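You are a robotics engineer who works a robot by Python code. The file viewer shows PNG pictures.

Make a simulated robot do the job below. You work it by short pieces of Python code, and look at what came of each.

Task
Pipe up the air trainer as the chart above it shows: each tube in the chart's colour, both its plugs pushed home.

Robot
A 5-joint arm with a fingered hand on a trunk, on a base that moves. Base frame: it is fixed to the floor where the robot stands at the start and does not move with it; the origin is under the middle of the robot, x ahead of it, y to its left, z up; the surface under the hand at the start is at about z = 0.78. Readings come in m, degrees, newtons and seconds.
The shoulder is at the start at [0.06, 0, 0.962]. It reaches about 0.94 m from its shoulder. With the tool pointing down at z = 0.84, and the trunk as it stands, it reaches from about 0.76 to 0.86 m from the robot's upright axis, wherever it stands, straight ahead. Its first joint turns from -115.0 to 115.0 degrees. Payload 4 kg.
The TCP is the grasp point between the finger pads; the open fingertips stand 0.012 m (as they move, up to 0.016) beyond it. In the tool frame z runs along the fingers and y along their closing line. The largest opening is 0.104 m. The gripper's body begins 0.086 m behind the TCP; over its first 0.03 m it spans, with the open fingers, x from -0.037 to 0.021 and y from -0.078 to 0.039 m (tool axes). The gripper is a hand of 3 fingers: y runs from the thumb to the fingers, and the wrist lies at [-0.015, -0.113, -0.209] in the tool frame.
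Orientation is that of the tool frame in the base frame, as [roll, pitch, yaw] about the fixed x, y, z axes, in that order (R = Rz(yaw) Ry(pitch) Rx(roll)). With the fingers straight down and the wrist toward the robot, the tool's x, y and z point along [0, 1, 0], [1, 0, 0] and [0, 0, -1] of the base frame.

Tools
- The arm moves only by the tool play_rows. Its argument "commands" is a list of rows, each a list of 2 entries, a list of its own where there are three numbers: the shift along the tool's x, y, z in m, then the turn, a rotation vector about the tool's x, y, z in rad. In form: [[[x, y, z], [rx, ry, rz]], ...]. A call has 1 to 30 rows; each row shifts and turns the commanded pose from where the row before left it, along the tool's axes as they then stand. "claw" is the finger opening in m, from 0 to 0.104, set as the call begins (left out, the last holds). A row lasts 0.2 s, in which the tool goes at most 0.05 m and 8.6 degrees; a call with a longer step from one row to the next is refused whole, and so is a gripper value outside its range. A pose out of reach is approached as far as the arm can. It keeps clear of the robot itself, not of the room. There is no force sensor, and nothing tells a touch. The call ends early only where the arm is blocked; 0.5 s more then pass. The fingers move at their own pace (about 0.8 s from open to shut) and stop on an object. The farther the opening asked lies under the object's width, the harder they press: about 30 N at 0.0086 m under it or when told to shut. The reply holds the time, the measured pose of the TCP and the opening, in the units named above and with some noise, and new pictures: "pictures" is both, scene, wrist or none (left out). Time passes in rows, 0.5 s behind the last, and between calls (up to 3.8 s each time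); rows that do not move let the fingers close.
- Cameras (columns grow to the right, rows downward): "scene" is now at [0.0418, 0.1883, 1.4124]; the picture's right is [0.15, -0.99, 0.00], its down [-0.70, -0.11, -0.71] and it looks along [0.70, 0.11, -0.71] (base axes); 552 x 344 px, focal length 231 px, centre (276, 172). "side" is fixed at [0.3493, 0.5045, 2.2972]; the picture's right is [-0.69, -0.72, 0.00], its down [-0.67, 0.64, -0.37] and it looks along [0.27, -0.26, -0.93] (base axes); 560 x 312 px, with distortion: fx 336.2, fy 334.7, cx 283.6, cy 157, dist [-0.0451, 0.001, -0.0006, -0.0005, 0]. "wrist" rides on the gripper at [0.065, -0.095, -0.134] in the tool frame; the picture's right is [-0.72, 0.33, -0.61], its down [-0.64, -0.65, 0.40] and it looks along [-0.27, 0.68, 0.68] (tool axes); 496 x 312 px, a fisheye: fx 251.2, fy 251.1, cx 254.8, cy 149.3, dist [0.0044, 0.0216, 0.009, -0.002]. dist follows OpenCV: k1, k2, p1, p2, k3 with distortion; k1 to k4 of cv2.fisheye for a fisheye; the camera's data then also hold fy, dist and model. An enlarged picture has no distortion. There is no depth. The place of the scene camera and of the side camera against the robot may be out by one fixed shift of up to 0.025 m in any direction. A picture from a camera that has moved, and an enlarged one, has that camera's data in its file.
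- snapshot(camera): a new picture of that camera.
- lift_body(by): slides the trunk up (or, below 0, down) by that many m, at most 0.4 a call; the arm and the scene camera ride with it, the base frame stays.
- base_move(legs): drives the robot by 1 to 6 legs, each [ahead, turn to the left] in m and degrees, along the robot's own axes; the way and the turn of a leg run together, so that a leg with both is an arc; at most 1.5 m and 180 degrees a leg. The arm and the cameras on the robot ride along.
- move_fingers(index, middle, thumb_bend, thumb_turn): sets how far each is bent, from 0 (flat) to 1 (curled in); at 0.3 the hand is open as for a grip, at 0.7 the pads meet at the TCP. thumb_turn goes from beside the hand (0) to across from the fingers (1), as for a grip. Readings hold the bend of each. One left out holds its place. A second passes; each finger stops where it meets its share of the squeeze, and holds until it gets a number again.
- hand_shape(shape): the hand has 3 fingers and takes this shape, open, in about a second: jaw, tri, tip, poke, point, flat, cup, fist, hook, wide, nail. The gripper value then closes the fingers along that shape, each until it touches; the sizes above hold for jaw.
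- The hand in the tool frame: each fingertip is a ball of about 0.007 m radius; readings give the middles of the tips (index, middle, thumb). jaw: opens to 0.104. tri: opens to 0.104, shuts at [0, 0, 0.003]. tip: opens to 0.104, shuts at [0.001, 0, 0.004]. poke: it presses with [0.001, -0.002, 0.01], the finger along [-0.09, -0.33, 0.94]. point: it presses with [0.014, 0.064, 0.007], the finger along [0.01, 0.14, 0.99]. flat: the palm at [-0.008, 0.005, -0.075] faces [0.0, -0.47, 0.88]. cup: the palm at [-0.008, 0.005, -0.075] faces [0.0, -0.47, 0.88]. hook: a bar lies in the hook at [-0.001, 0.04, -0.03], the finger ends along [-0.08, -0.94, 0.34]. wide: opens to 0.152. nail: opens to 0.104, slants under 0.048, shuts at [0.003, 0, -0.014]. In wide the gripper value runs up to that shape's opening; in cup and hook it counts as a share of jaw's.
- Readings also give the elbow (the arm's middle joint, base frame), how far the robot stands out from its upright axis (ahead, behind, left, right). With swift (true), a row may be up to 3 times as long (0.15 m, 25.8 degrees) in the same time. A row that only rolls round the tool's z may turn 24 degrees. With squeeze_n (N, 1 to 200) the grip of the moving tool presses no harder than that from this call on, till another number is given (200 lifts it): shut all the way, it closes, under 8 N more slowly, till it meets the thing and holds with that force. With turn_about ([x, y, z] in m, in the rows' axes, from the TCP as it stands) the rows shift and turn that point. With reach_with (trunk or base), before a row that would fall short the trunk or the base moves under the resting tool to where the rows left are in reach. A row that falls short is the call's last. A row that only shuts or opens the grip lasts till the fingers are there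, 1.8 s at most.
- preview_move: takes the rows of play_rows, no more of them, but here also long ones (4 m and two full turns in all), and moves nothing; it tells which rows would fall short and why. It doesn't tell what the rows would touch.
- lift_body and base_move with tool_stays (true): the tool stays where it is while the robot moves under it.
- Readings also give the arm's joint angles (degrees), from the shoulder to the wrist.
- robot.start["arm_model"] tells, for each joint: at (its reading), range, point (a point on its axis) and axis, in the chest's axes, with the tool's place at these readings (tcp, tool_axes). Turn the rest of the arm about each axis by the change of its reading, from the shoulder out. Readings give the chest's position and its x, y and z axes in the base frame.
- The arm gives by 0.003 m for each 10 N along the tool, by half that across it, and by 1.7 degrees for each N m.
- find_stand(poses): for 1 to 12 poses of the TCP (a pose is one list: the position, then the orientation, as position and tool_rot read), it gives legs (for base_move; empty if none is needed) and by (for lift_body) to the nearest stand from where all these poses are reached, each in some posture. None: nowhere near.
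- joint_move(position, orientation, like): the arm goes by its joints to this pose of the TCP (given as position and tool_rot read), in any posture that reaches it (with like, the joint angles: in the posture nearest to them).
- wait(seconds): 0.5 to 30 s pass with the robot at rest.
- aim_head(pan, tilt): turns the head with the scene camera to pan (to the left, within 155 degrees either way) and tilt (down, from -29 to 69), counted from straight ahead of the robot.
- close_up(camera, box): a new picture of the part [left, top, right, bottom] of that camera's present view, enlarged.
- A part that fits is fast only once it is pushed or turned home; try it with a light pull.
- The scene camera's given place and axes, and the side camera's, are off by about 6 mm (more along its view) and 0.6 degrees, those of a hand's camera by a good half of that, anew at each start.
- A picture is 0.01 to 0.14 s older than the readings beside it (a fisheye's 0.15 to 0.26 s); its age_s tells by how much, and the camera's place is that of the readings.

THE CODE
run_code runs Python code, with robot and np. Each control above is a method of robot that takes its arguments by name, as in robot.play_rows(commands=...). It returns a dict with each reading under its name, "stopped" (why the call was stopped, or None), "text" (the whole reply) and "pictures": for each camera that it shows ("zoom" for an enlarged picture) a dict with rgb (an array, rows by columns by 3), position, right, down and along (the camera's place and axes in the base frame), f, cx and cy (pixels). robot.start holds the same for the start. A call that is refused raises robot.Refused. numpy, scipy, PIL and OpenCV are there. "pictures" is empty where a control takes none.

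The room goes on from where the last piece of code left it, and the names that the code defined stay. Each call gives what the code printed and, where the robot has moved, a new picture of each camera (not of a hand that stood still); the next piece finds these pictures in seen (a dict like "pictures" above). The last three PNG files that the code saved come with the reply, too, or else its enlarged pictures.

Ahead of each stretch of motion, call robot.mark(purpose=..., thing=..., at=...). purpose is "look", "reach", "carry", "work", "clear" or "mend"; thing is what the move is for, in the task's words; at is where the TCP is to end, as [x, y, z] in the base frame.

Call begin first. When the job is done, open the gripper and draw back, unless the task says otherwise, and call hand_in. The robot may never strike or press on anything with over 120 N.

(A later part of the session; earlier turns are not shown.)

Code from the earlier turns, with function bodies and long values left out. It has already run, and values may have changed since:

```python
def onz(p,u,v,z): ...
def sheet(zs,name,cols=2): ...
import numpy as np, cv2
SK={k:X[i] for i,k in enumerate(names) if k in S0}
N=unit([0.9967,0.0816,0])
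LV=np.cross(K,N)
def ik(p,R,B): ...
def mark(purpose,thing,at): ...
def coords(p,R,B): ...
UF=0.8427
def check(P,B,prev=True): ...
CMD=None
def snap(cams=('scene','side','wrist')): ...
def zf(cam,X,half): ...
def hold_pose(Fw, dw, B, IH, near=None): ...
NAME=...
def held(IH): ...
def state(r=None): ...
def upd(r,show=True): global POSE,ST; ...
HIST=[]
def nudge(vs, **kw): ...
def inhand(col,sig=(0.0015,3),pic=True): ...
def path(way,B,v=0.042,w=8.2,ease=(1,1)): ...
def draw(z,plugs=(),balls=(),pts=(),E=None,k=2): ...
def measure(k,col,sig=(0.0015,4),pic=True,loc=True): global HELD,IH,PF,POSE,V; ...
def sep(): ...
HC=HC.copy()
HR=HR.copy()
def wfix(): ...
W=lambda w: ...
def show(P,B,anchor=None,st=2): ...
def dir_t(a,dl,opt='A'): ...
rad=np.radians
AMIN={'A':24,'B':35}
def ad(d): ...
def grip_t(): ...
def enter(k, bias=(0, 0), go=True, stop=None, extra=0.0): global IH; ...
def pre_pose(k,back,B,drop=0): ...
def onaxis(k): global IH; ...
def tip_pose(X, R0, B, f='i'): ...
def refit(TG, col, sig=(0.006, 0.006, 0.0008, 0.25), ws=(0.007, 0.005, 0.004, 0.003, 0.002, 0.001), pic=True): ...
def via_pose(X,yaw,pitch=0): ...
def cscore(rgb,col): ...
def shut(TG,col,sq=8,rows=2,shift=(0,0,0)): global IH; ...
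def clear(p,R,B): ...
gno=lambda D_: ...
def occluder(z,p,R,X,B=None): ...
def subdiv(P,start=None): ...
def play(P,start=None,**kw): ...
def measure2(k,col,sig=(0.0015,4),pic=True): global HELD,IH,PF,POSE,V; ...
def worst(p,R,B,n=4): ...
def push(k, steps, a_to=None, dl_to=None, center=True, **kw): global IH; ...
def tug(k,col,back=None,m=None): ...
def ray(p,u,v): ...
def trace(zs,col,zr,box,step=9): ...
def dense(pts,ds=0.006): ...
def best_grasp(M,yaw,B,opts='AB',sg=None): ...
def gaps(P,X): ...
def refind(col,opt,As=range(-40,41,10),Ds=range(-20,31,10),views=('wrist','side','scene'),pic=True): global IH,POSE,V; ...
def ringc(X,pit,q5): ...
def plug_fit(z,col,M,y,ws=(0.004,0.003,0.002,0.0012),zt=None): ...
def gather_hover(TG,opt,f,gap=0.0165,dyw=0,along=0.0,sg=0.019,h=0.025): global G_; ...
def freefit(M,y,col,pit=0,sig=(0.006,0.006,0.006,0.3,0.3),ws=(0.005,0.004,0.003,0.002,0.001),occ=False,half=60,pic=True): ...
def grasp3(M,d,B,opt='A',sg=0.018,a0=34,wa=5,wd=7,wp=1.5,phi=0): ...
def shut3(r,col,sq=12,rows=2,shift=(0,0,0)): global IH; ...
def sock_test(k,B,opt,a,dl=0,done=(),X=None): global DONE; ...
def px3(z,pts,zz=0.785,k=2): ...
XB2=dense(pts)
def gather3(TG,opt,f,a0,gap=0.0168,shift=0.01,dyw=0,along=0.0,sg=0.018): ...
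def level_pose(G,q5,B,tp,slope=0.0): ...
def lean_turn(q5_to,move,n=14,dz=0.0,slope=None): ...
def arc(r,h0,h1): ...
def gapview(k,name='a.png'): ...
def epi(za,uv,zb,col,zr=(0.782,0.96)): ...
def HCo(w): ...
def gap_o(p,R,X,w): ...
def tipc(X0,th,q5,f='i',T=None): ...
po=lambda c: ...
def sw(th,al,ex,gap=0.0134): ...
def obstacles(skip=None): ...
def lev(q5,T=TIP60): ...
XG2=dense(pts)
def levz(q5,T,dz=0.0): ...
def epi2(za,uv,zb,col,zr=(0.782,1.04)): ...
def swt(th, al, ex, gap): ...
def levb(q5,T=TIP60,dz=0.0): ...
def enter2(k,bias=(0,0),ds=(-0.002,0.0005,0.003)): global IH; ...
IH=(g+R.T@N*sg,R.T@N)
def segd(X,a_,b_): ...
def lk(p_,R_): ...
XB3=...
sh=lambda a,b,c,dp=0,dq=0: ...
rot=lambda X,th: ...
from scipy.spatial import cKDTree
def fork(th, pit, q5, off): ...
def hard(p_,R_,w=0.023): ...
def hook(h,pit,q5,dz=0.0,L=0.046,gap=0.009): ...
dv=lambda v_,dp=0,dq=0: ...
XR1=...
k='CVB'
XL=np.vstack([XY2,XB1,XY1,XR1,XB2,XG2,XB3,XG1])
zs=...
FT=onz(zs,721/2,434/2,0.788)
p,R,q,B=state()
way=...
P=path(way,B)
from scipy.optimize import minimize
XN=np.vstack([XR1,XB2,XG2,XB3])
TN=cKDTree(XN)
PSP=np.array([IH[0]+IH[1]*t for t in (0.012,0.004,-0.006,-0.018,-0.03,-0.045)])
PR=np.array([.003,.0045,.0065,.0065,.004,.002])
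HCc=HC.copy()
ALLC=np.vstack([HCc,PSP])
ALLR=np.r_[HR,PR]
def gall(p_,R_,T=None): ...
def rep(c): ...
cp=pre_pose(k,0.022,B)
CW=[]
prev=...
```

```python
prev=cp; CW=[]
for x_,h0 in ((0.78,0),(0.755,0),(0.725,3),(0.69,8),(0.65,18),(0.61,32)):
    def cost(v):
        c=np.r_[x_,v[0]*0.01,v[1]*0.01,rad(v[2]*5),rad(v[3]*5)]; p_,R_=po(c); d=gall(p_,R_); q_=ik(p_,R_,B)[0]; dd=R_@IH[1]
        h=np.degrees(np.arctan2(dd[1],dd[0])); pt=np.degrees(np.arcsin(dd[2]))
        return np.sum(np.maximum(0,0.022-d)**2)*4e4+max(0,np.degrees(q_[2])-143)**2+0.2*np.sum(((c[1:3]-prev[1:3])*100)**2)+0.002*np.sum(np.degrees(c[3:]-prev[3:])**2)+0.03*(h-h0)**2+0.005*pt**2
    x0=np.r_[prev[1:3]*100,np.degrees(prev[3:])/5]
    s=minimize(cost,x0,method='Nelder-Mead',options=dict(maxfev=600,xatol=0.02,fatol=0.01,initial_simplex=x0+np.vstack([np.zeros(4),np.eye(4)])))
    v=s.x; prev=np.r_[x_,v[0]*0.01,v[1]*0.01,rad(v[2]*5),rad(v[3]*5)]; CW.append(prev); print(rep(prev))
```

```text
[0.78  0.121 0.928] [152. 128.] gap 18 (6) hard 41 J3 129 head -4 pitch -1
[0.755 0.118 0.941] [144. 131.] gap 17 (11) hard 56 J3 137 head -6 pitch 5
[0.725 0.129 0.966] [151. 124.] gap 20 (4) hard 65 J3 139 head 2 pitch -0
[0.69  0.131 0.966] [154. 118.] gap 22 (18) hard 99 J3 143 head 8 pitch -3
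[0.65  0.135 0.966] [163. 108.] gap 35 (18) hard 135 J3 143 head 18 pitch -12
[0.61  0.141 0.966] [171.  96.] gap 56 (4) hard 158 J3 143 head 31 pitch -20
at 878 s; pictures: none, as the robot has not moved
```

```python
way=[coords(*CMD,B),W([0.355,-0.275,0.875,200,-82]),W([0.44,-0.185,0.89,195,-48]),W([0.505,-0.085,0.89,190,-10]),W([0.54,0.02,0.895,185,30]),W([0.555,0.11,0.92,181,62]),W([0.585,0.15,0.955,176,84])]
P=path(way,B,v=0.038); print([round(gall(p_,R_).min()*1000) for p_,R_ in P]); show(P,B,FT,st=3)
if check(P,B):
    play(P,start=CMD); wfix(); print(sep()); sheet(HIST[-2:],'c.png')
    snap(); X=np.array([0.6,-0.04,0.83]); zs=zf('scene',X,80); zd=zf('side',X,62); sheet([draw(zs,k=2)],'a.png',1); sheet([draw(zd,k=2)],'b.png',1)
```

```text
[426, 394, 358, 323, 288, 253, 218, 185, 152, 121, 91, 63, 37, 22, 30, 50, 62, 68, 70]
[ 0.296 -0.335  0.845] [  84.   51.  107.   49. -106.] [1.    0.483] head 131 pitch -7 len 0.304 dir -167/13
[ 0.366 -0.264  0.878] [ 69.  40. 123.  36. -78.] [1.    0.382] head 121 pitch -10 len 0.240 dir 179/25
[ 0.44  -0.185  0.89 ] [ 50.  34. 132.  29. -48.] [0.089 0.279] head 114 pitch -15 len 0.202 dir 150/35
[ 0.501 -0.094  0.89 ] [ 29.  31. 137.  23. -13.] [0.089 0.209] head 101 pitch -22 len 0.224 dir 117/31
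[0.537 0.009 0.894] [  9.  28. 141.  17.  26.] [0.096 0.177] head 82 pitch -29 len 0.304 dir 101/24
[0.555 0.111 0.921] [-11.  21. 143.  17.  63.] [0.126 0.161] head 62 pitch -29 len 0.406 dir 96/22
[0.585 0.15  0.955] [-17.  15. 142.  19.  84.] [0.161 0.159] head 45 pitch -25 len 0.453 dir 92/24
[0.585 0.15  0.955] [-17.  15. 142.  19.  84.] [0.161 0.159] head 45 pitch -25 len 0.453 dir 92/24
rows 19 min table 0.089 panel 0.159 far 0.000 qmin [ -17.   15.  107.   16. -106.] qmax [ 84.  51. 143.  49.  84.]
every row is in reach
  t 882.6 p [0.5862 0.1482 0.9536] q [-16.  16. 142.  19.  84.] sep 21.8 give mm [ 1.1 -1.9 -1.4]
21.819945004513645
at 883 s; pictures: scene, wrist, side, c.png, a.png, b.png
```

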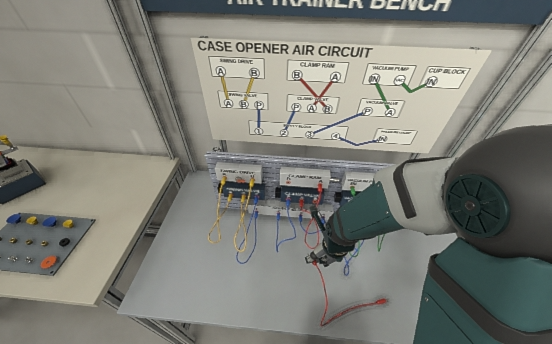

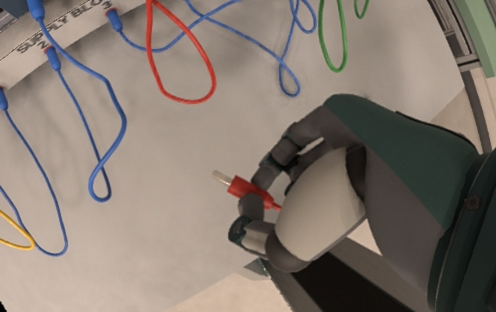

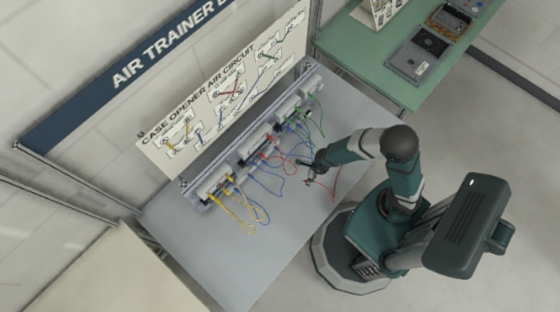

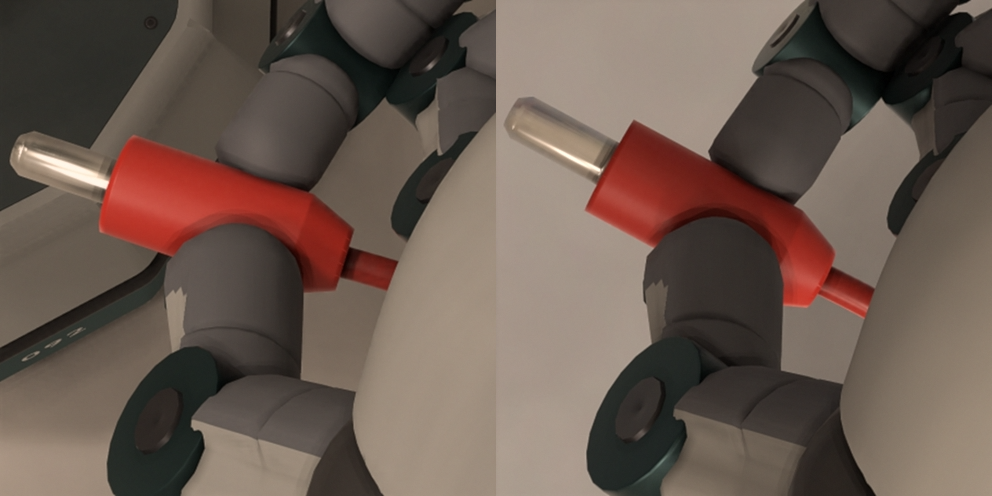

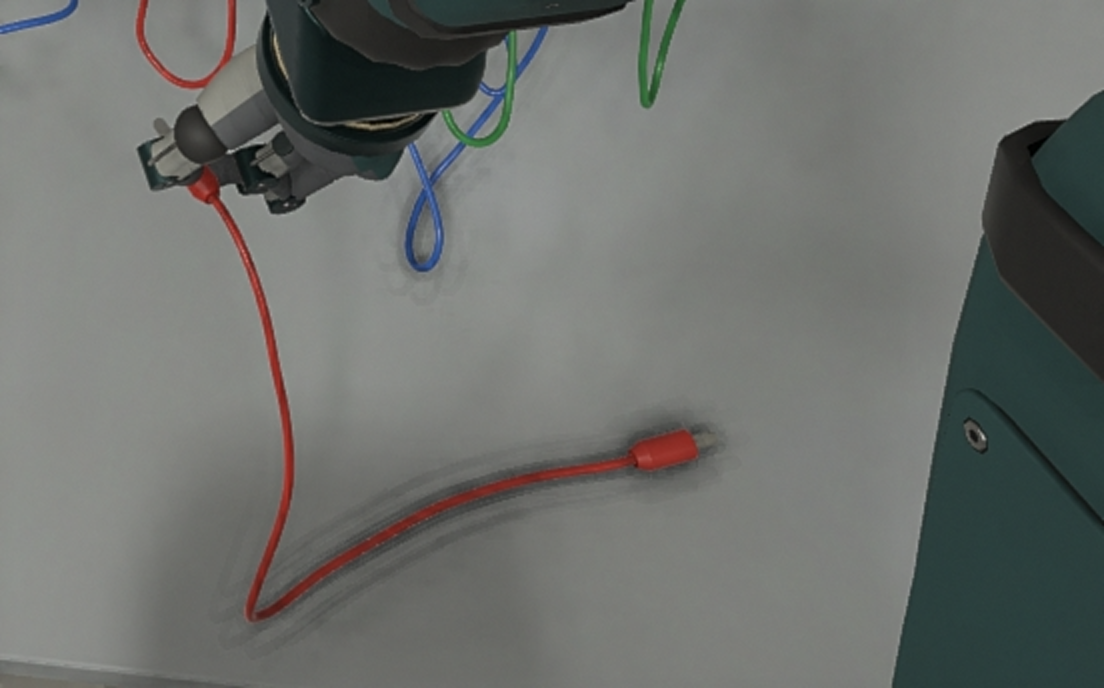

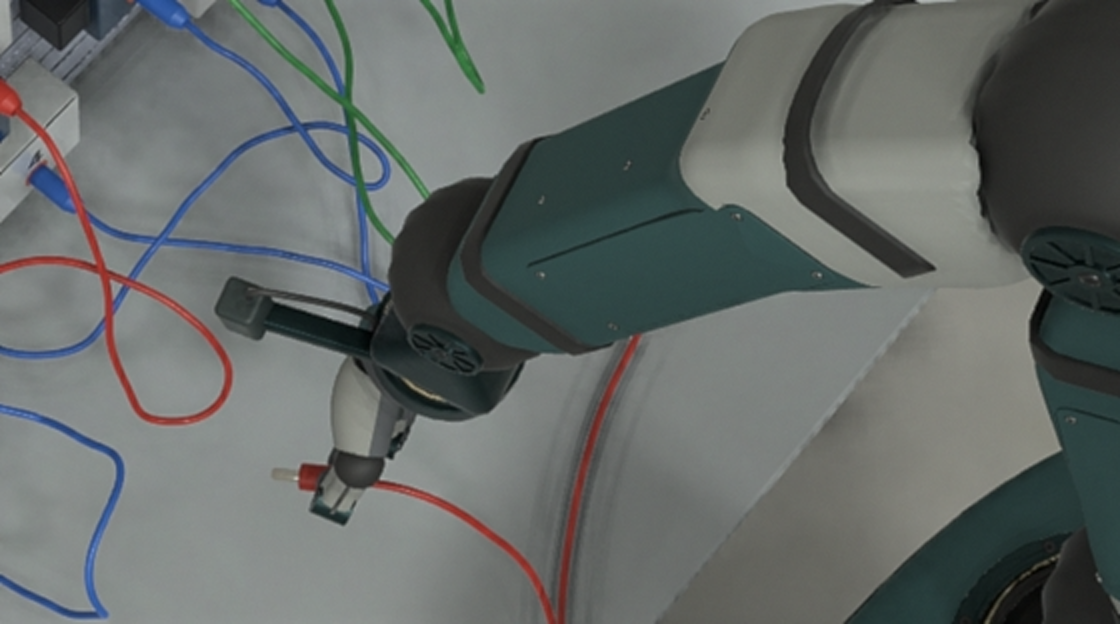

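```python
IH0=IH; g,sg=grip_t(); n=dir_t(22,2,'B'); IH=(g+n*sg,n); IH=inhand('R',sig=(0.002,7)); print(ad(IH[1]))
FT=onz(zs,634/2,458/2,0.788); print(FT.round(3),np.linalg.norm(FT-(held(IH)[0]-held(IH)[1]*.03)),np.linalg.norm(FT-(SK[k]-N*.03)))
```

```text
fit: moved mm [ 0.  -0.4  2.1] turned 4.7 pose [ 0.3 -1.2  0.8] edges [('wrist', 70, 5, 0.32), ('side', 30, 18, 0.43), ('scene', 39, 3, 0.52)] tip sd [0.2 0.3 1.2]
  a 25.7 delta 5.0 sg 17.4 off [-1.7 -0.1  3.5]
(np.float64(25.65025996490108), np.float64(5.016228929200761), 'B')
[ 0.571 -0.088  0.788] 0.2882668405916666 0.36147696965676096
at 883 s; pictures: a.png
```

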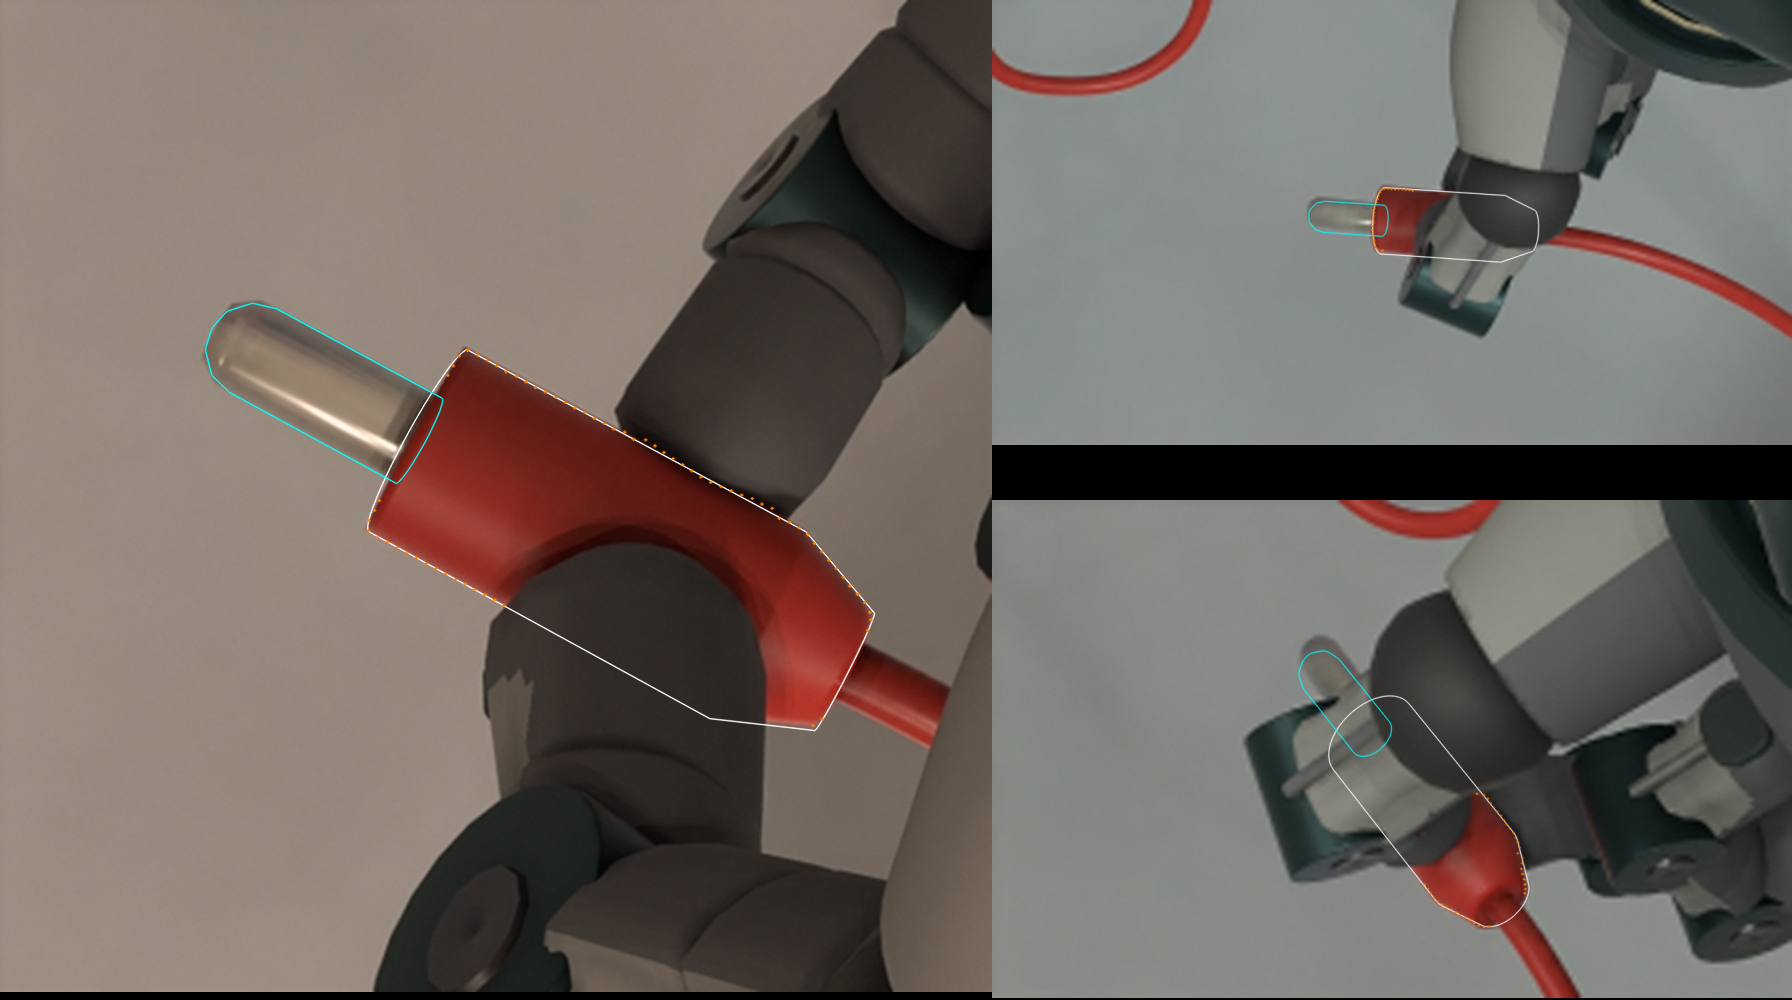

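```python
g,sg=grip_t()
def hard2(p_,R_):
    C=p_+HCc@R_.T; oc,orr=obstacles(k); do=(np.linalg.norm(C[:,None]-oc[None],axis=2)-orr).min(1)-HR; return round(do.min()*1000),int(do.argmin())
for a in (24,28,32,36):
    for dl in (-3,1,5):
        n=dir_t(a,dl,'B'); o=[]
        for b in (-0.002,0.01,0.022):
            pp=hold_pose(SK[k]-N*(b+sg),N,B,(g,n)); d=gall(*pp)[:18]; SKIP=k; o.append((round(d.min()*1000),int(d.argmin()),round(clear(*pp,B)[1]*1000))); SKIP=None
        print(a,dl,o,hard2(*hold_pose(SK[k]-N*(sg-0.002),N,B,(g,n))))
```

```text
24 -3 [(2, 7, 1), (0, 7, 2), (-6, 7, 6)] (1, 7)
24 1 [(3, 7, 3), (0, 7, 3), (-6, 7, 9)] (3, 7)
24 5 [(3, 7, 4), (-1, 7, 6), (-5, 7, 12)] (4, 7)
28 -3 [(3, 7, 3), (-1, 7, 4), (-6, 7, 10)] (3, 7)
28 1 [(4, 7, 4), (-1, 7, 6), (-5, 7, 13)] (4, 7)
28 5 [(5, 7, 6), (-1, 7, 9), (-5, 7, 16)] (6, 7)
32 -3 [(4, 7, 5), (-1, 7, 7), (-5, 7, 14)] (5, 7)
32 1 [(5, 7, 7), (-1, 7, 10), (-5, 7, 17)] (7, 7)
32 5 [(5, 7, 9), (-1, 7, 13), (-4, 7, 20)] (9, 7)
36 -3 [(5, 7, 7), (-1, 7, 10), (-5, 7, 18)] (7, 7)
36 1 [(5, 7, 9), (-1, 7, 14), (-4, 7, 21)] (9, 7)
36 5 [(5, 7, 9), (-1, 7, 17), (-3, 7, 24)] (12, 7)
at 883 s; pictures: none, as the robot has not moved
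```

```python
AMIN['B']=30; PSP=np.array([IH[0]+IH[1]*t for t in (0.012,0.004,-0.006,-0.018,-0.03,-0.045)]); ALLC=np.vstack([HCc,PSP]); p,R,q,B=state()
cp=coords(*hold_pose(SK[k]-N*(0.028+sg)-LV*0.010,N,B,(g,dir_t(30,3,'B'))),B); print(rep(cp))
way=[coords(*CMD,B),W([0.65,0.136,0.968,164,104]),W([0.69,0.130,0.968,155,114]),W([0.725,0.126,0.963,151,120]),W([0.755,0.12,0.943,150,124]),W([0.778,0.126,0.929,151,122]),cp]
P=path(way,B,v=0.028)
for p_,R_ in P: print(rep(coords(p_,R_,B)))
check(P,B)
```

```text
[0.794 0.14  0.926] [154. 114.] gap 4 (7) hard 22 J3 122 head 0 pitch 2
[0.593 0.148 0.958] [175.  87.] gap 65 (4) hard 157 J3 142 head 32 pitch -18
[0.609 0.144 0.962] [172.  92.] gap 57 (4) hard 154 J3 142 head 26 pitch -15
[0.628 0.14  0.966] [168.  98.] gap 48 (4) hard 147 J3 142 head 19 pitch -12
[0.647 0.136 0.968] [165. 103.] gap 38 (18) hard 137 J3 142 head 13 pitch -8
[0.667 0.133 0.968] [160. 109.] gap 29 (18) hard 119 J3 143 head 7 pitch -3
[0.69  0.13  0.968] [155. 114.] gap 21 (4) hard 99 J3 142 head 2 pitch 1
[0.716 0.127 0.965] [152. 119.] gap 17 (4) hard 75 J3 140 head -4 pitch 4
[0.739 0.123 0.955] [150. 122.] gap 12 (4) hard 57 J3 137 head -8 pitch 5
[0.76 0.12 0.94] [150. 124.] gap 12 (11) hard 51 J3 133 head -10 pitch 5
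[0.782 0.128 0.928] [151. 121.] gap 12 (6) hard 39 J3 128 head -7 pitch 4
[0.791 0.136 0.926] [153. 116.] gap 8 (7) hard 27 J3 124 head -2 pitch 2
[0.794 0.14  0.926] [154. 114.] gap 4 (7) hard 22 J3 122 head 0 pitch 2
rows 12 min table 0.123 panel 0.022 far 0.000 qmin [-16.  14. 122. -14.  87.] qmax [ -9.  35. 143.  18. 124.]
every row is in reach
at 883 s; pictures: scene, wrist, side
```

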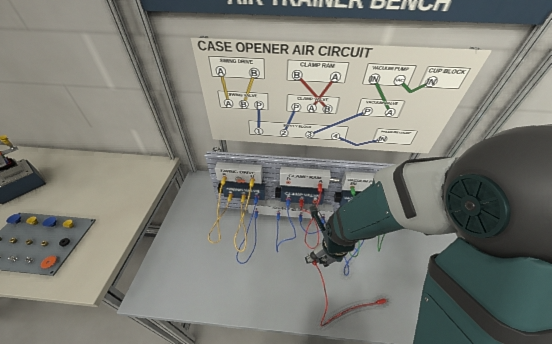

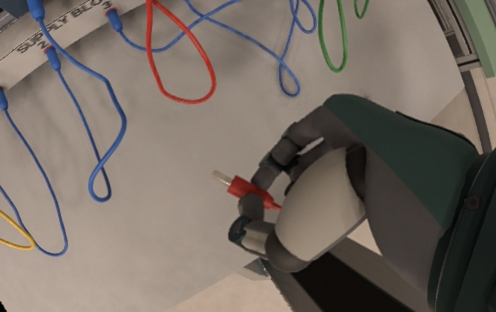

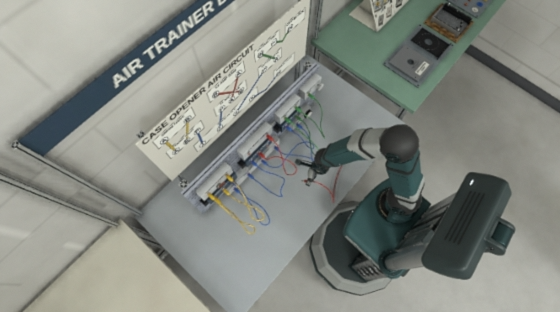

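```python
way=[coords(*CMD,B),W([0.65,0.136,0.97,164,102]),W([0.69,0.131,0.97,155,111]),W([0.725,0.127,0.964,151,117]),W([0.755,0.122,0.944,150,121]),W([0.778,0.127,0.93,151,119]),cp]
P=path(way,B,v=0.026); gg=[round(gall(p_,R_).min()*1000) for p_,R_ in P]; print(gg)
if min(gg)>2 and check(P,B):
    mark('carry','plug to socket '+NAME[k],P[-1][0]); play(P,start=CMD); wfix(); measure(k,'R',sig=(0.002,7))
```

```text
[65, 56, 47, 38, 29, 21, 17, 12, 12, 12, 10, 4]
rows 12 min table 0.125 panel 0.022 far 0.000 qmin [-16.  14. 122. -13.  86.] qmax [ -9.  35. 142.  18. 121.]
every row is in reach
  t 885.4 p [0.7941 0.1382 0.9252] q [-10.  35. 123.  -4. 114.] sep 22.4 give mm [-0.2 -1.8 -0.3]
  localize [] shift mm [0. 0. 0.] deg [0. 0. 0.] res []
  fit: moved mm [ 0.2 -0.6 -1. ] turned 2.3 pose [ 0.2 -0.4  0.4] edges [('wrist', 70, 3, 0.39), ('side', 28, 12, 0.39), ('scene', 30, 6, 0.67)] tip sd [0.2 0.2 0.7]
  a 25.6 delta 2.7 sg 17.9 off [-1.3 -1.2  2.9]
  tip off [-13.6 -13.9   3.4] face off [-28.5 -13.2   2.4] dir deg [-2.7  3.8]
at 885 s; pictures: scene, wrist, side, a.png
```

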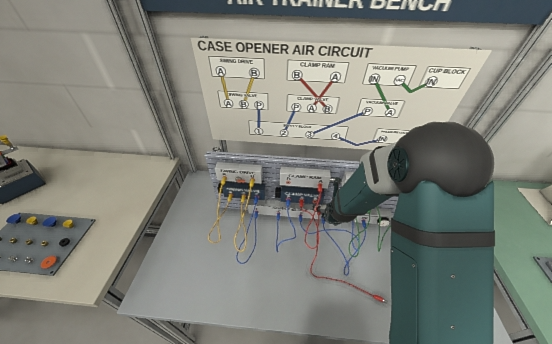

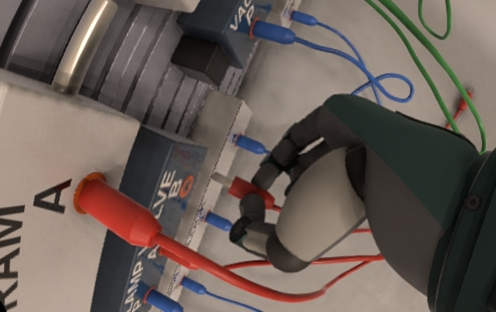

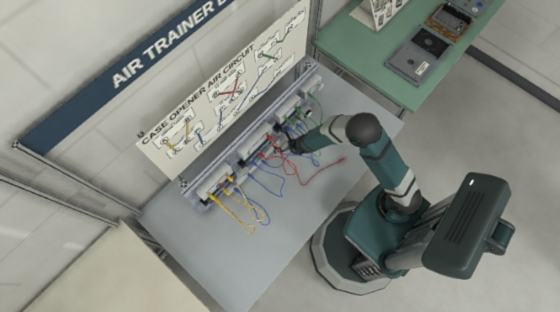

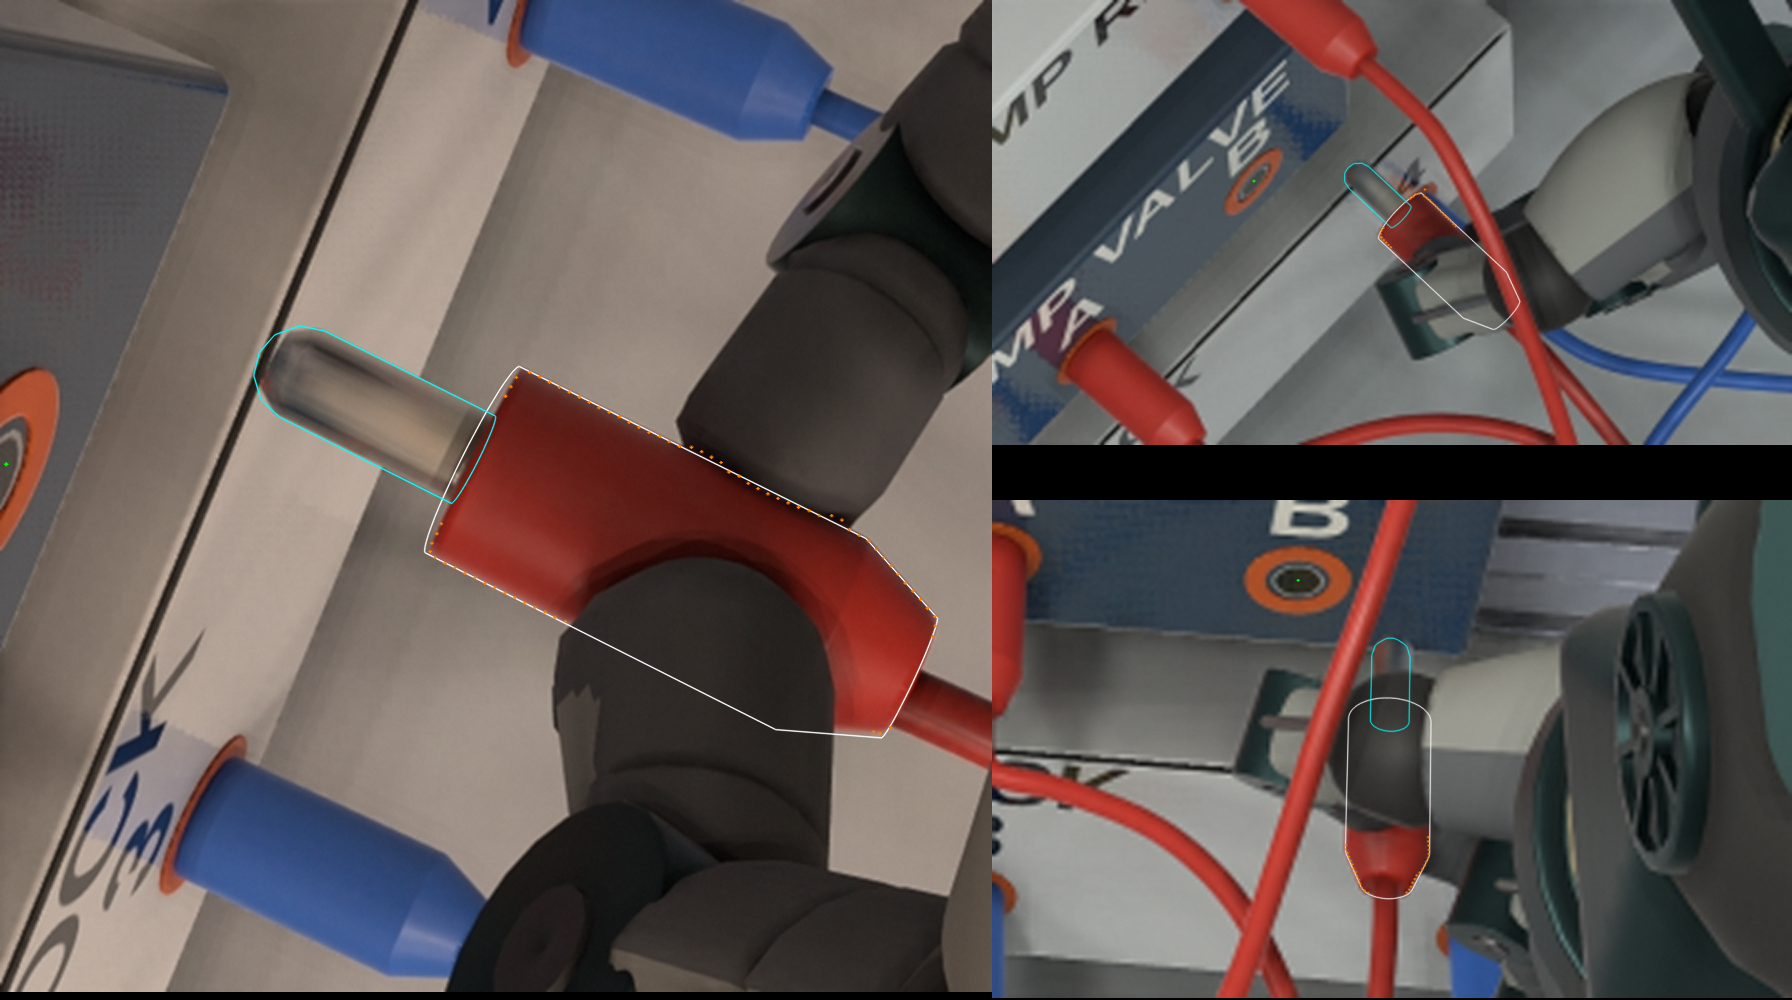

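```python
AMIN['B']=28; enter(k,stop=-0.002); measure(k,'R')
```

```text
rows 2 min table 0.124 panel 0.013 far 0.000 qmin [-11.  36. 119.   0. 114.] qmax [-11.  37. 120.   1. 114.]
every row is in reach
  t 886.0 p [0.8035 0.1524 0.9232] q [-11.  37. 119.   1. 114.] sep 22.4 give mm [-0.2  0.5 -0.1]
  localize [('CVB', 0.7)] shift mm [-0.9 -1.6 -0.3] deg [ 0.    0.   -0.01] res [ 0.1 -0. ]
  fit: moved mm [-0.8  0.9  1.1] turned 1.7 pose [ 0.2 -0.   0. ] edges [('wrist', 72, 4, 0.25), ('side', 18, 9, 0.65), ('scene', 37, 20, 3.01)] tip sd [0.4 0.2 0.8]
  a 24.2 delta 1.7 sg 17.6 off [-1.8 -0.3  4.1]
  tip off [-3.7 -0.9 -1. ] face off [-18.7  -0.4  -1.9] dir deg [-1.7  3.2]
at 886 s; pictures: scene, wrist, side, a.png
```

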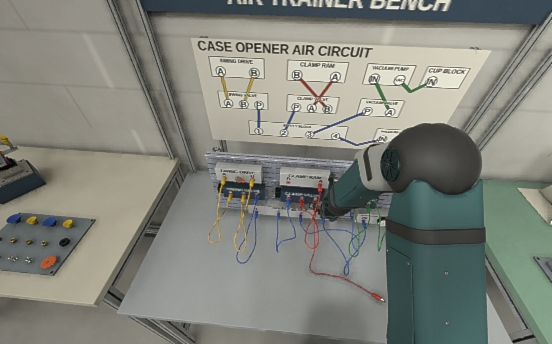

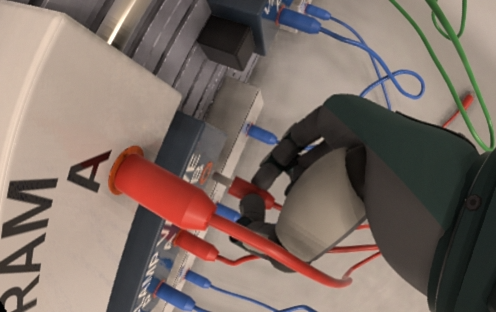

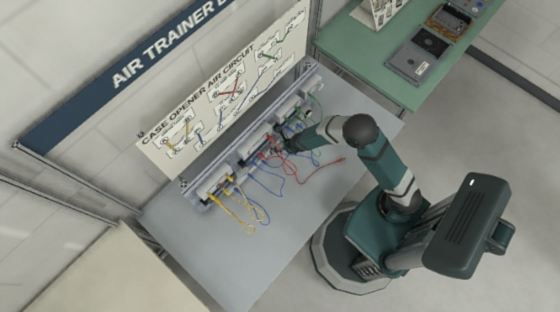

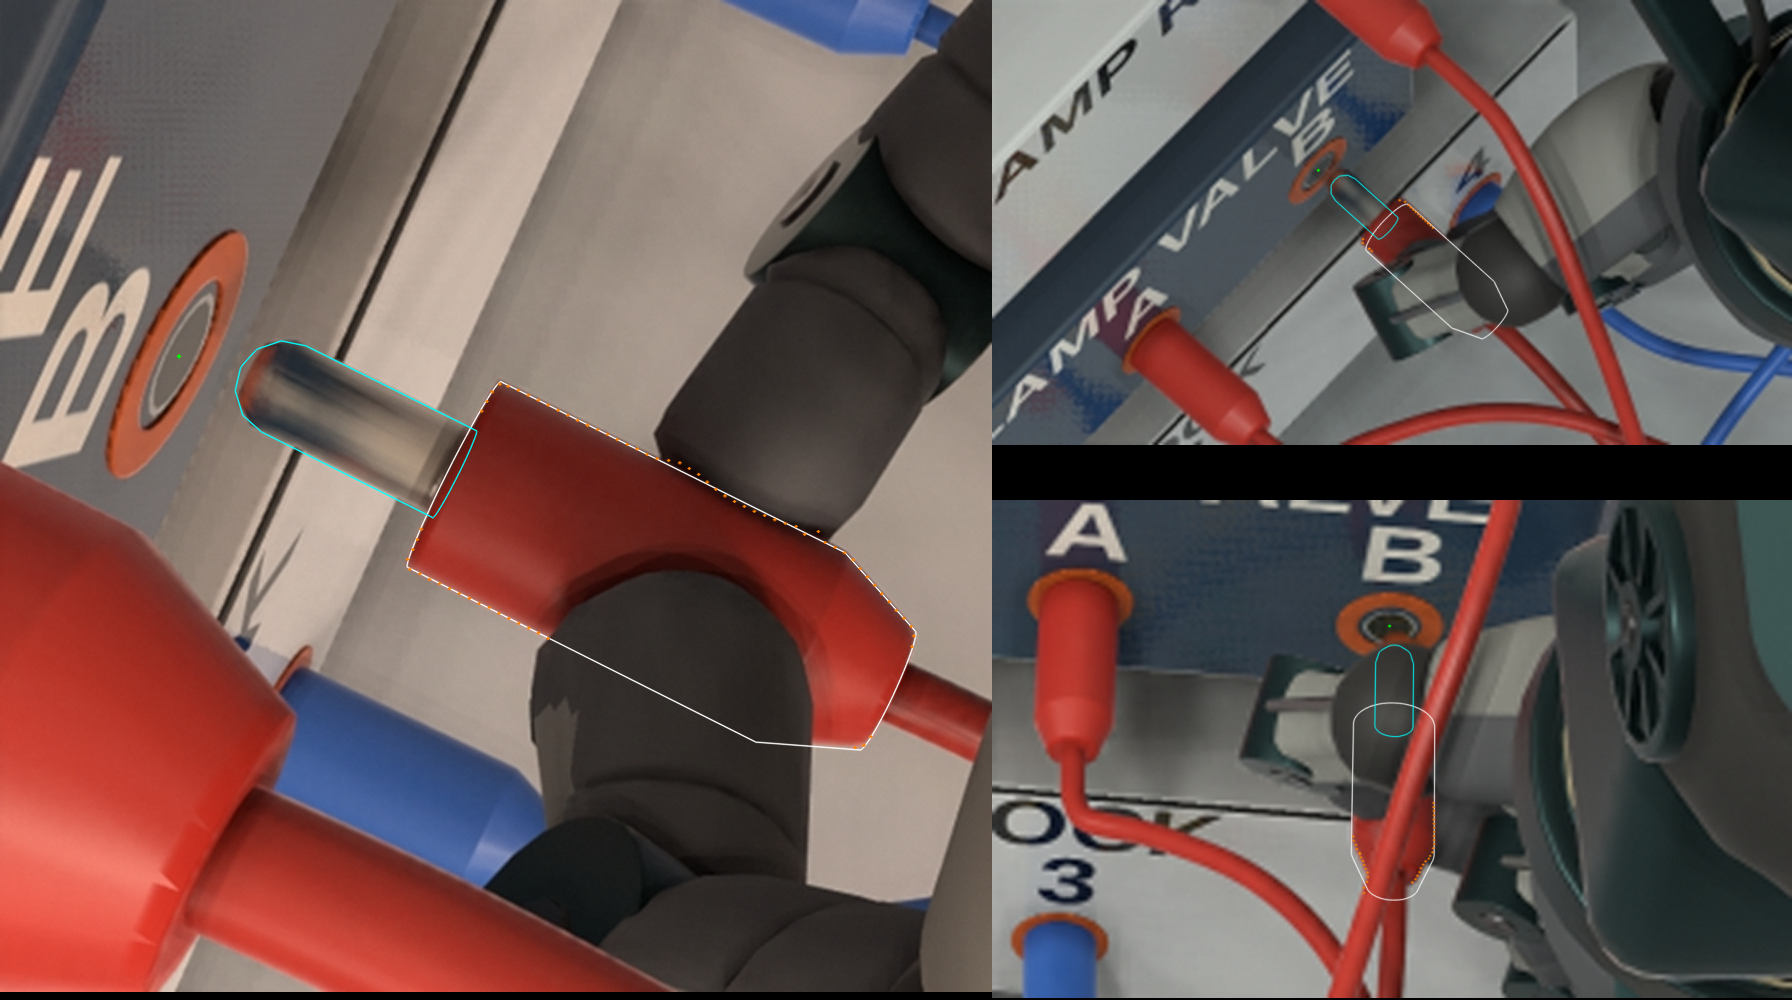

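```python
enter2(k,bias=(-0.2,-0.5),ds=(-0.001,0.001,0.003)); measure(k,'R',sig=(0.0015,4))
```

```text
rows 6 min table 0.124 panel 0.007 far 0.000 qmin [-11.  37. 117.   2. 114.] qmax [-11.  37. 118.   3. 115.]
every row is in reach
  t 887.7 p [0.8117 0.1521 0.9244] q [-11.  37. 117.   3. 115.] sep 21.6 give mm [ 0.2  0.9 -1. ]
  localize [] shift mm [0. 0. 0.] deg [0. 0. 0.] res []
  fit: moved mm [-0.5 -0.1 -0.9] turned 2.3 pose [ 0.  -0.9  0.1] edges [('wrist', 73, 2, 0.55), ('side', 31, 16, 0.28), ('scene', 41, 7, 0.55)] tip sd [0.2 0.2 0.7]
  a 30.3 delta 1.7 sg 17.0 off [-1.5 -0.1  2.7]
  tip off [ 4.4  0.4 -1.8] face off [-10.6  -0.   -1.3] dir deg [ 1.5 -1.8]
at 888 s; pictures: scene, wrist, side, a.png
```

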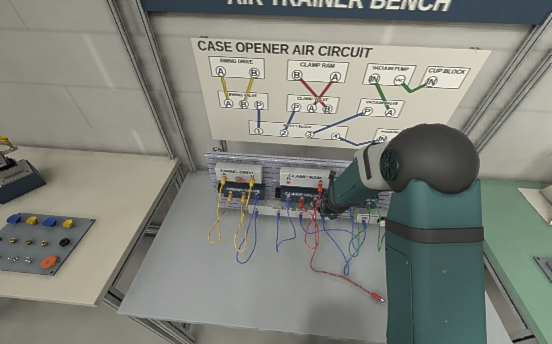

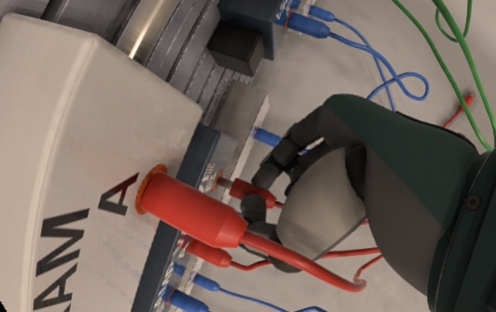

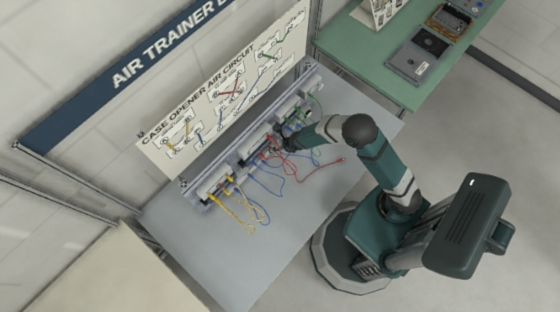

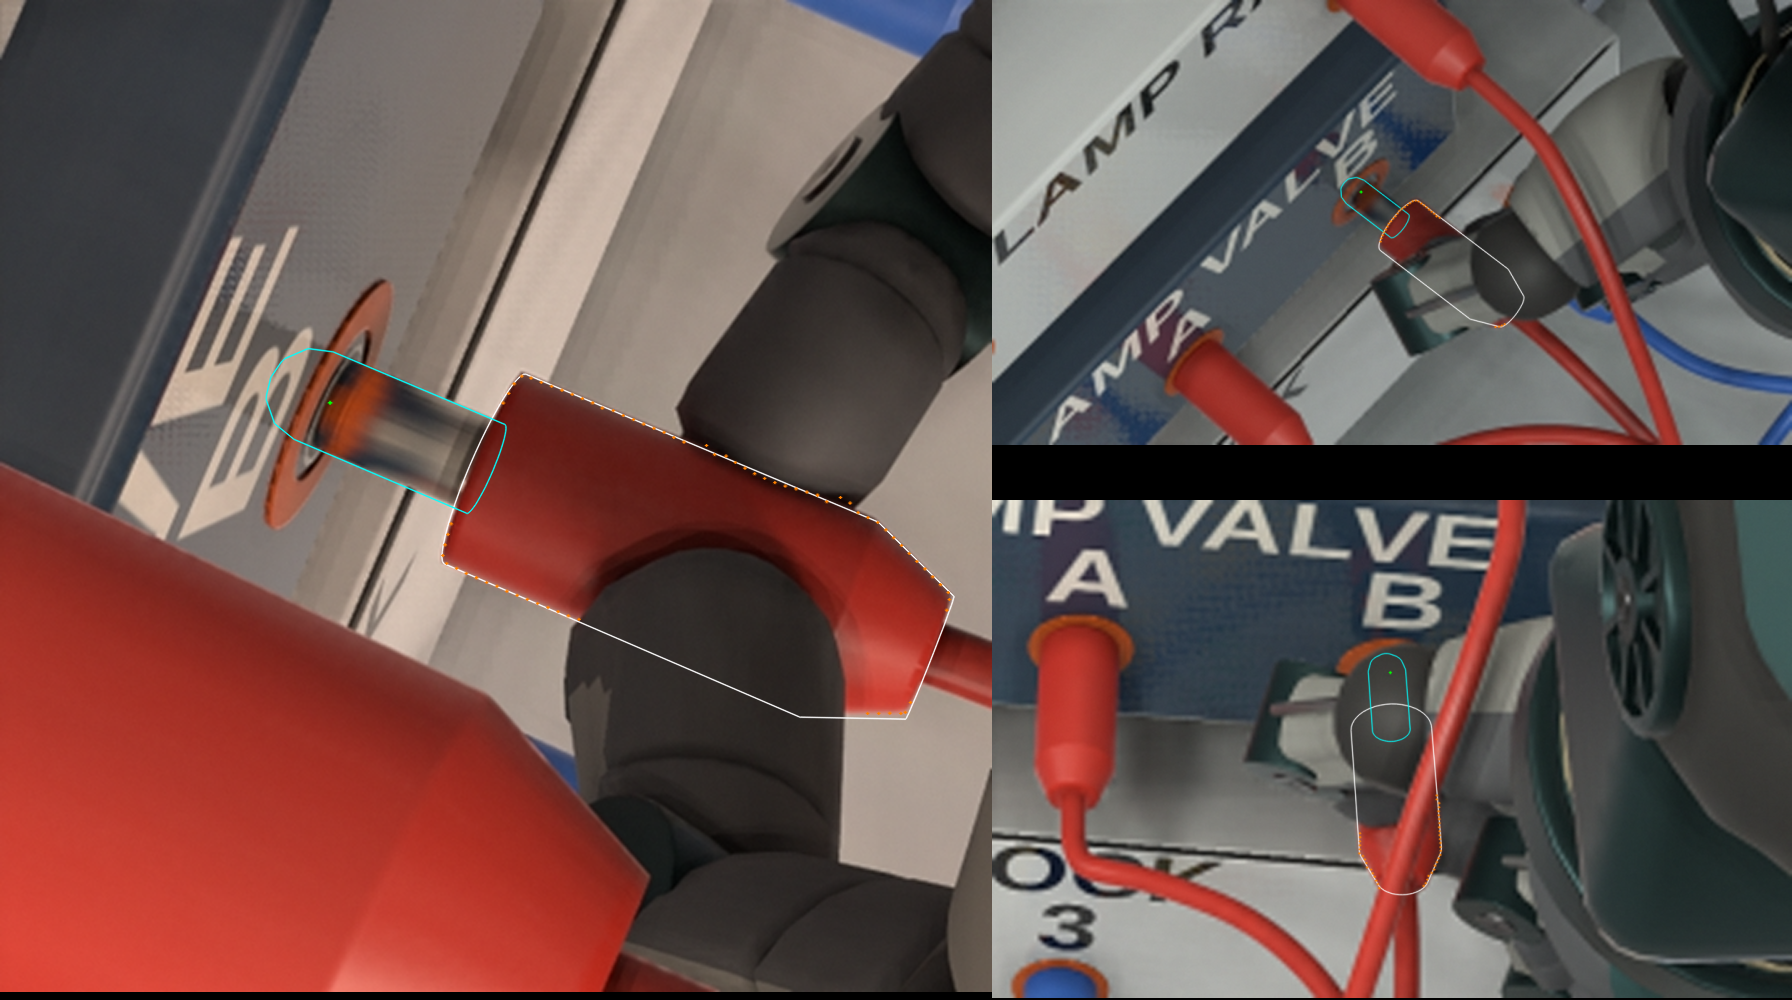

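```python
onaxis(k); push(k,[2.5,2.5,2.5],a_to=31.5,center=False); measure(k,'R',sig=(0.002,2)); p,R,q,B=state(); print(hard2(p+N*0.008,R),(UF-(p+N*0.008+HCc@R.T)@N-HR).round(3))
```

```text
t 888.7 p [0.8178 0.1526 0.9246] q [-11.  38. 117.  -1. 117.] sep 20.9 give mm [-1.9  0.8 -1.1]
  localize [('CVB', 0.7)] shift mm [ 0.2 -0.8 -0.1] deg [ 0.  0. -0.] res [ 0.  -0.1]
  fit: moved mm [-0.6  0.1 -0.6] turned 2.8 pose [0.3 0.  0.4] edges [('wrist', 73, 3, 0.67), ('side', 30, 14, 0.37), ('scene', 37, 7, 0.84)] tip sd [0.2 0.2 0.7]
  a 34.3 delta 1.5 sg 16.9 off [-1.9 -0.5  2.8]
  tip off [ 9.5  0.4 -1.7] face off [-5.4 -0.1 -1.2] dir deg [ 1.9 -1.8]
(7, 7) [0.006 0.007 0.008 0.02  0.031 0.011 0.023 0.031 0.025 0.026 0.049 0.042 0.046 0.061 0.076 0.091 0.006 0.05 ]
at 889 s; pictures: scene, wrist, side, a.png
```

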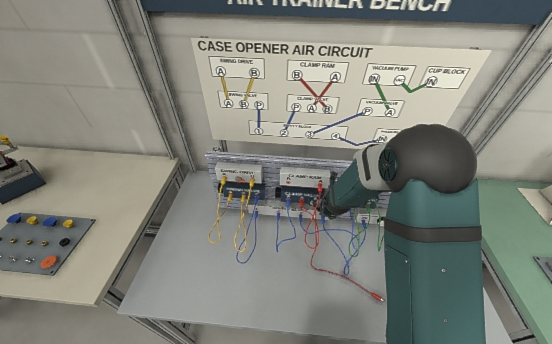

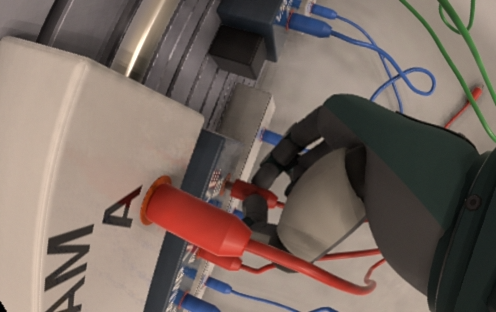

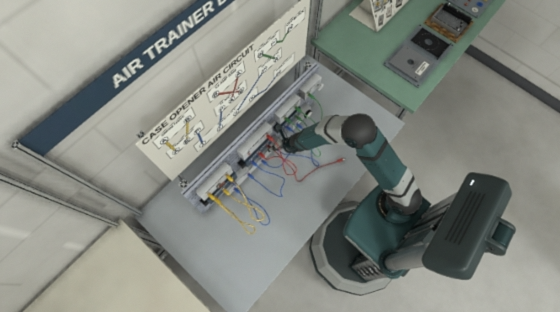

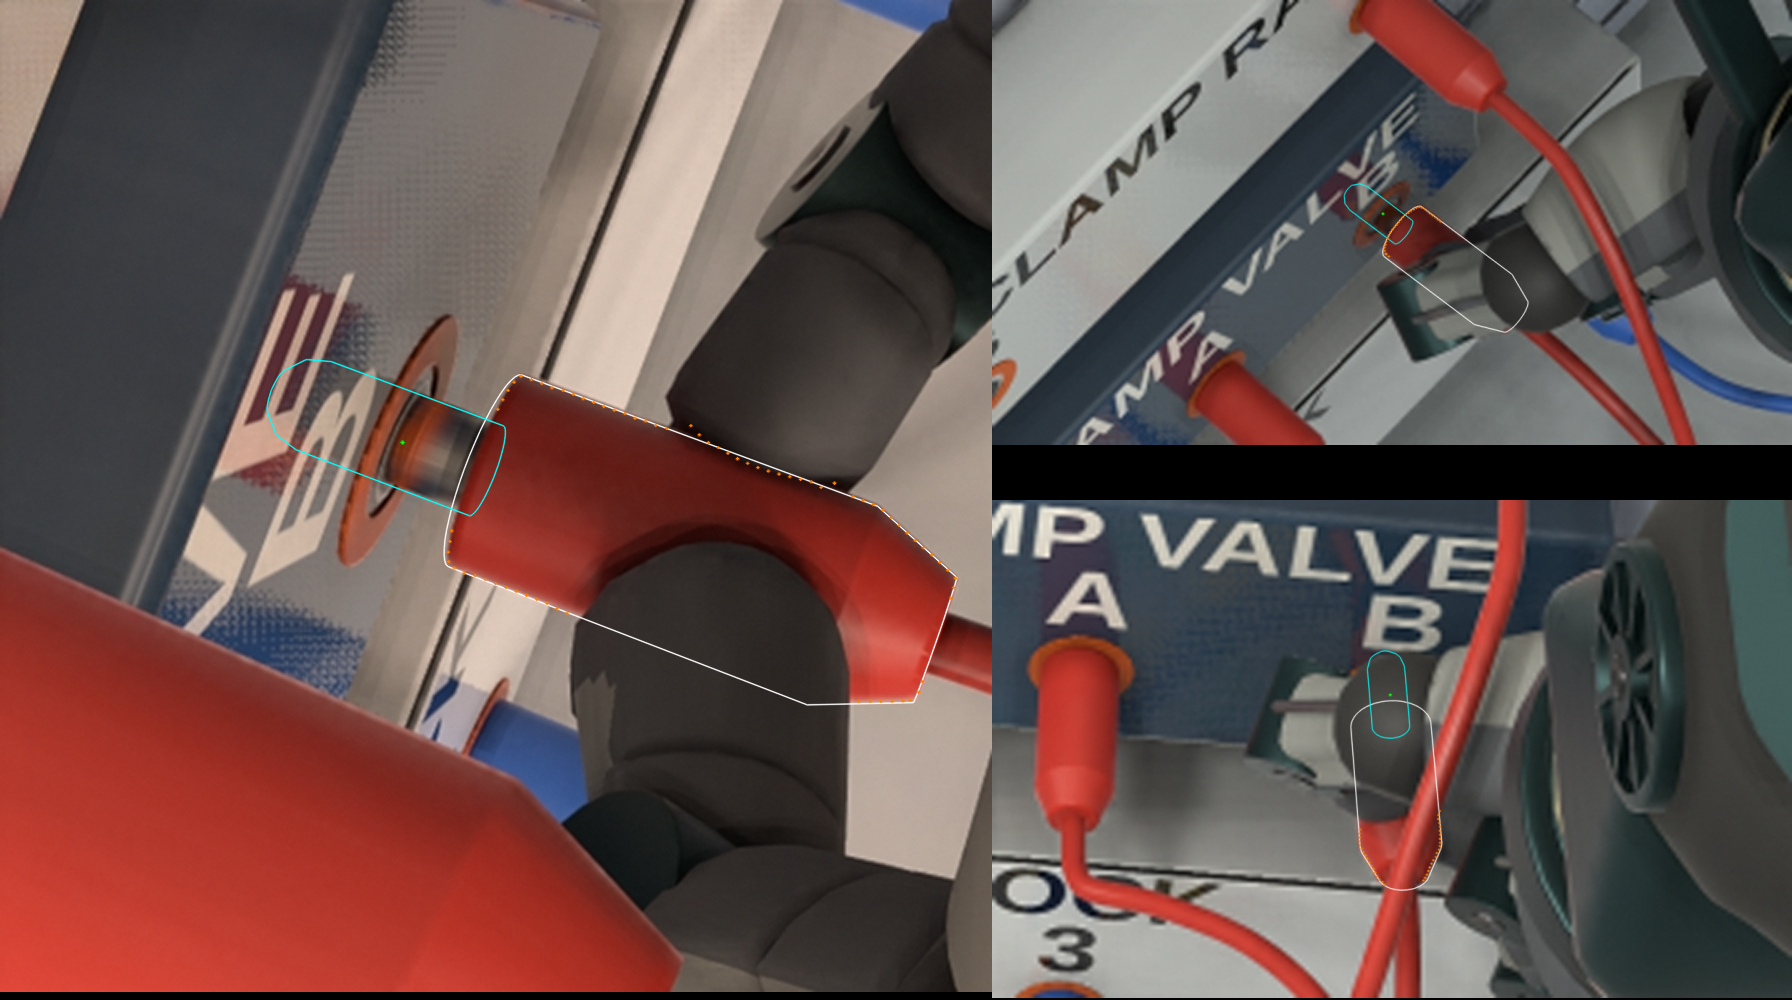

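```python
mark('work','plug into socket '+NAME[k],state()[0]+N*0.0055)
nudge([[1.5,0.2,0],[3.2,0.2,0],[3.4,0,0],[3.4,0,0]],claw=0.0,squeeze_n=27)
upd(robot.wait(seconds=0.5),show=False); p,R,q,B=state(); IH=(R.T@(SK[k]-N*0.0004-p),R.T@N); measure(k,'R',sig=(0.002,2)); gapview(k,'b.png')
```

```text
t 889.7 p [0.8261 0.1529 0.9251] q [-11.  39. 115.   0. 117.] sep 21.9 give mm [-5.1 -0.  -0.7]
  localize [] shift mm [0. 0. 0.] deg [0. 0. 0.] res []
  fit: moved mm [0.3 0.6 0.3] turned 2.6 pose [-0.  -0.4  0.1] edges [('wrist', 70, 4, 0.66), ('side', 24, 12, 0.42), ('scene', 25, 11, 0.63)] tip sd [0.2 0.2 0.7]
  a 33.6 delta -0.4 sg 15.3 off [-1.5 -0.2  2.2]
  tip off [14.9  0.7 -0.5] face off [-0.1  0.  -0.5] dir deg [ 2.6 -0.3]
at 890 s; pictures: scene, wrist, side, a.png, b.png
```

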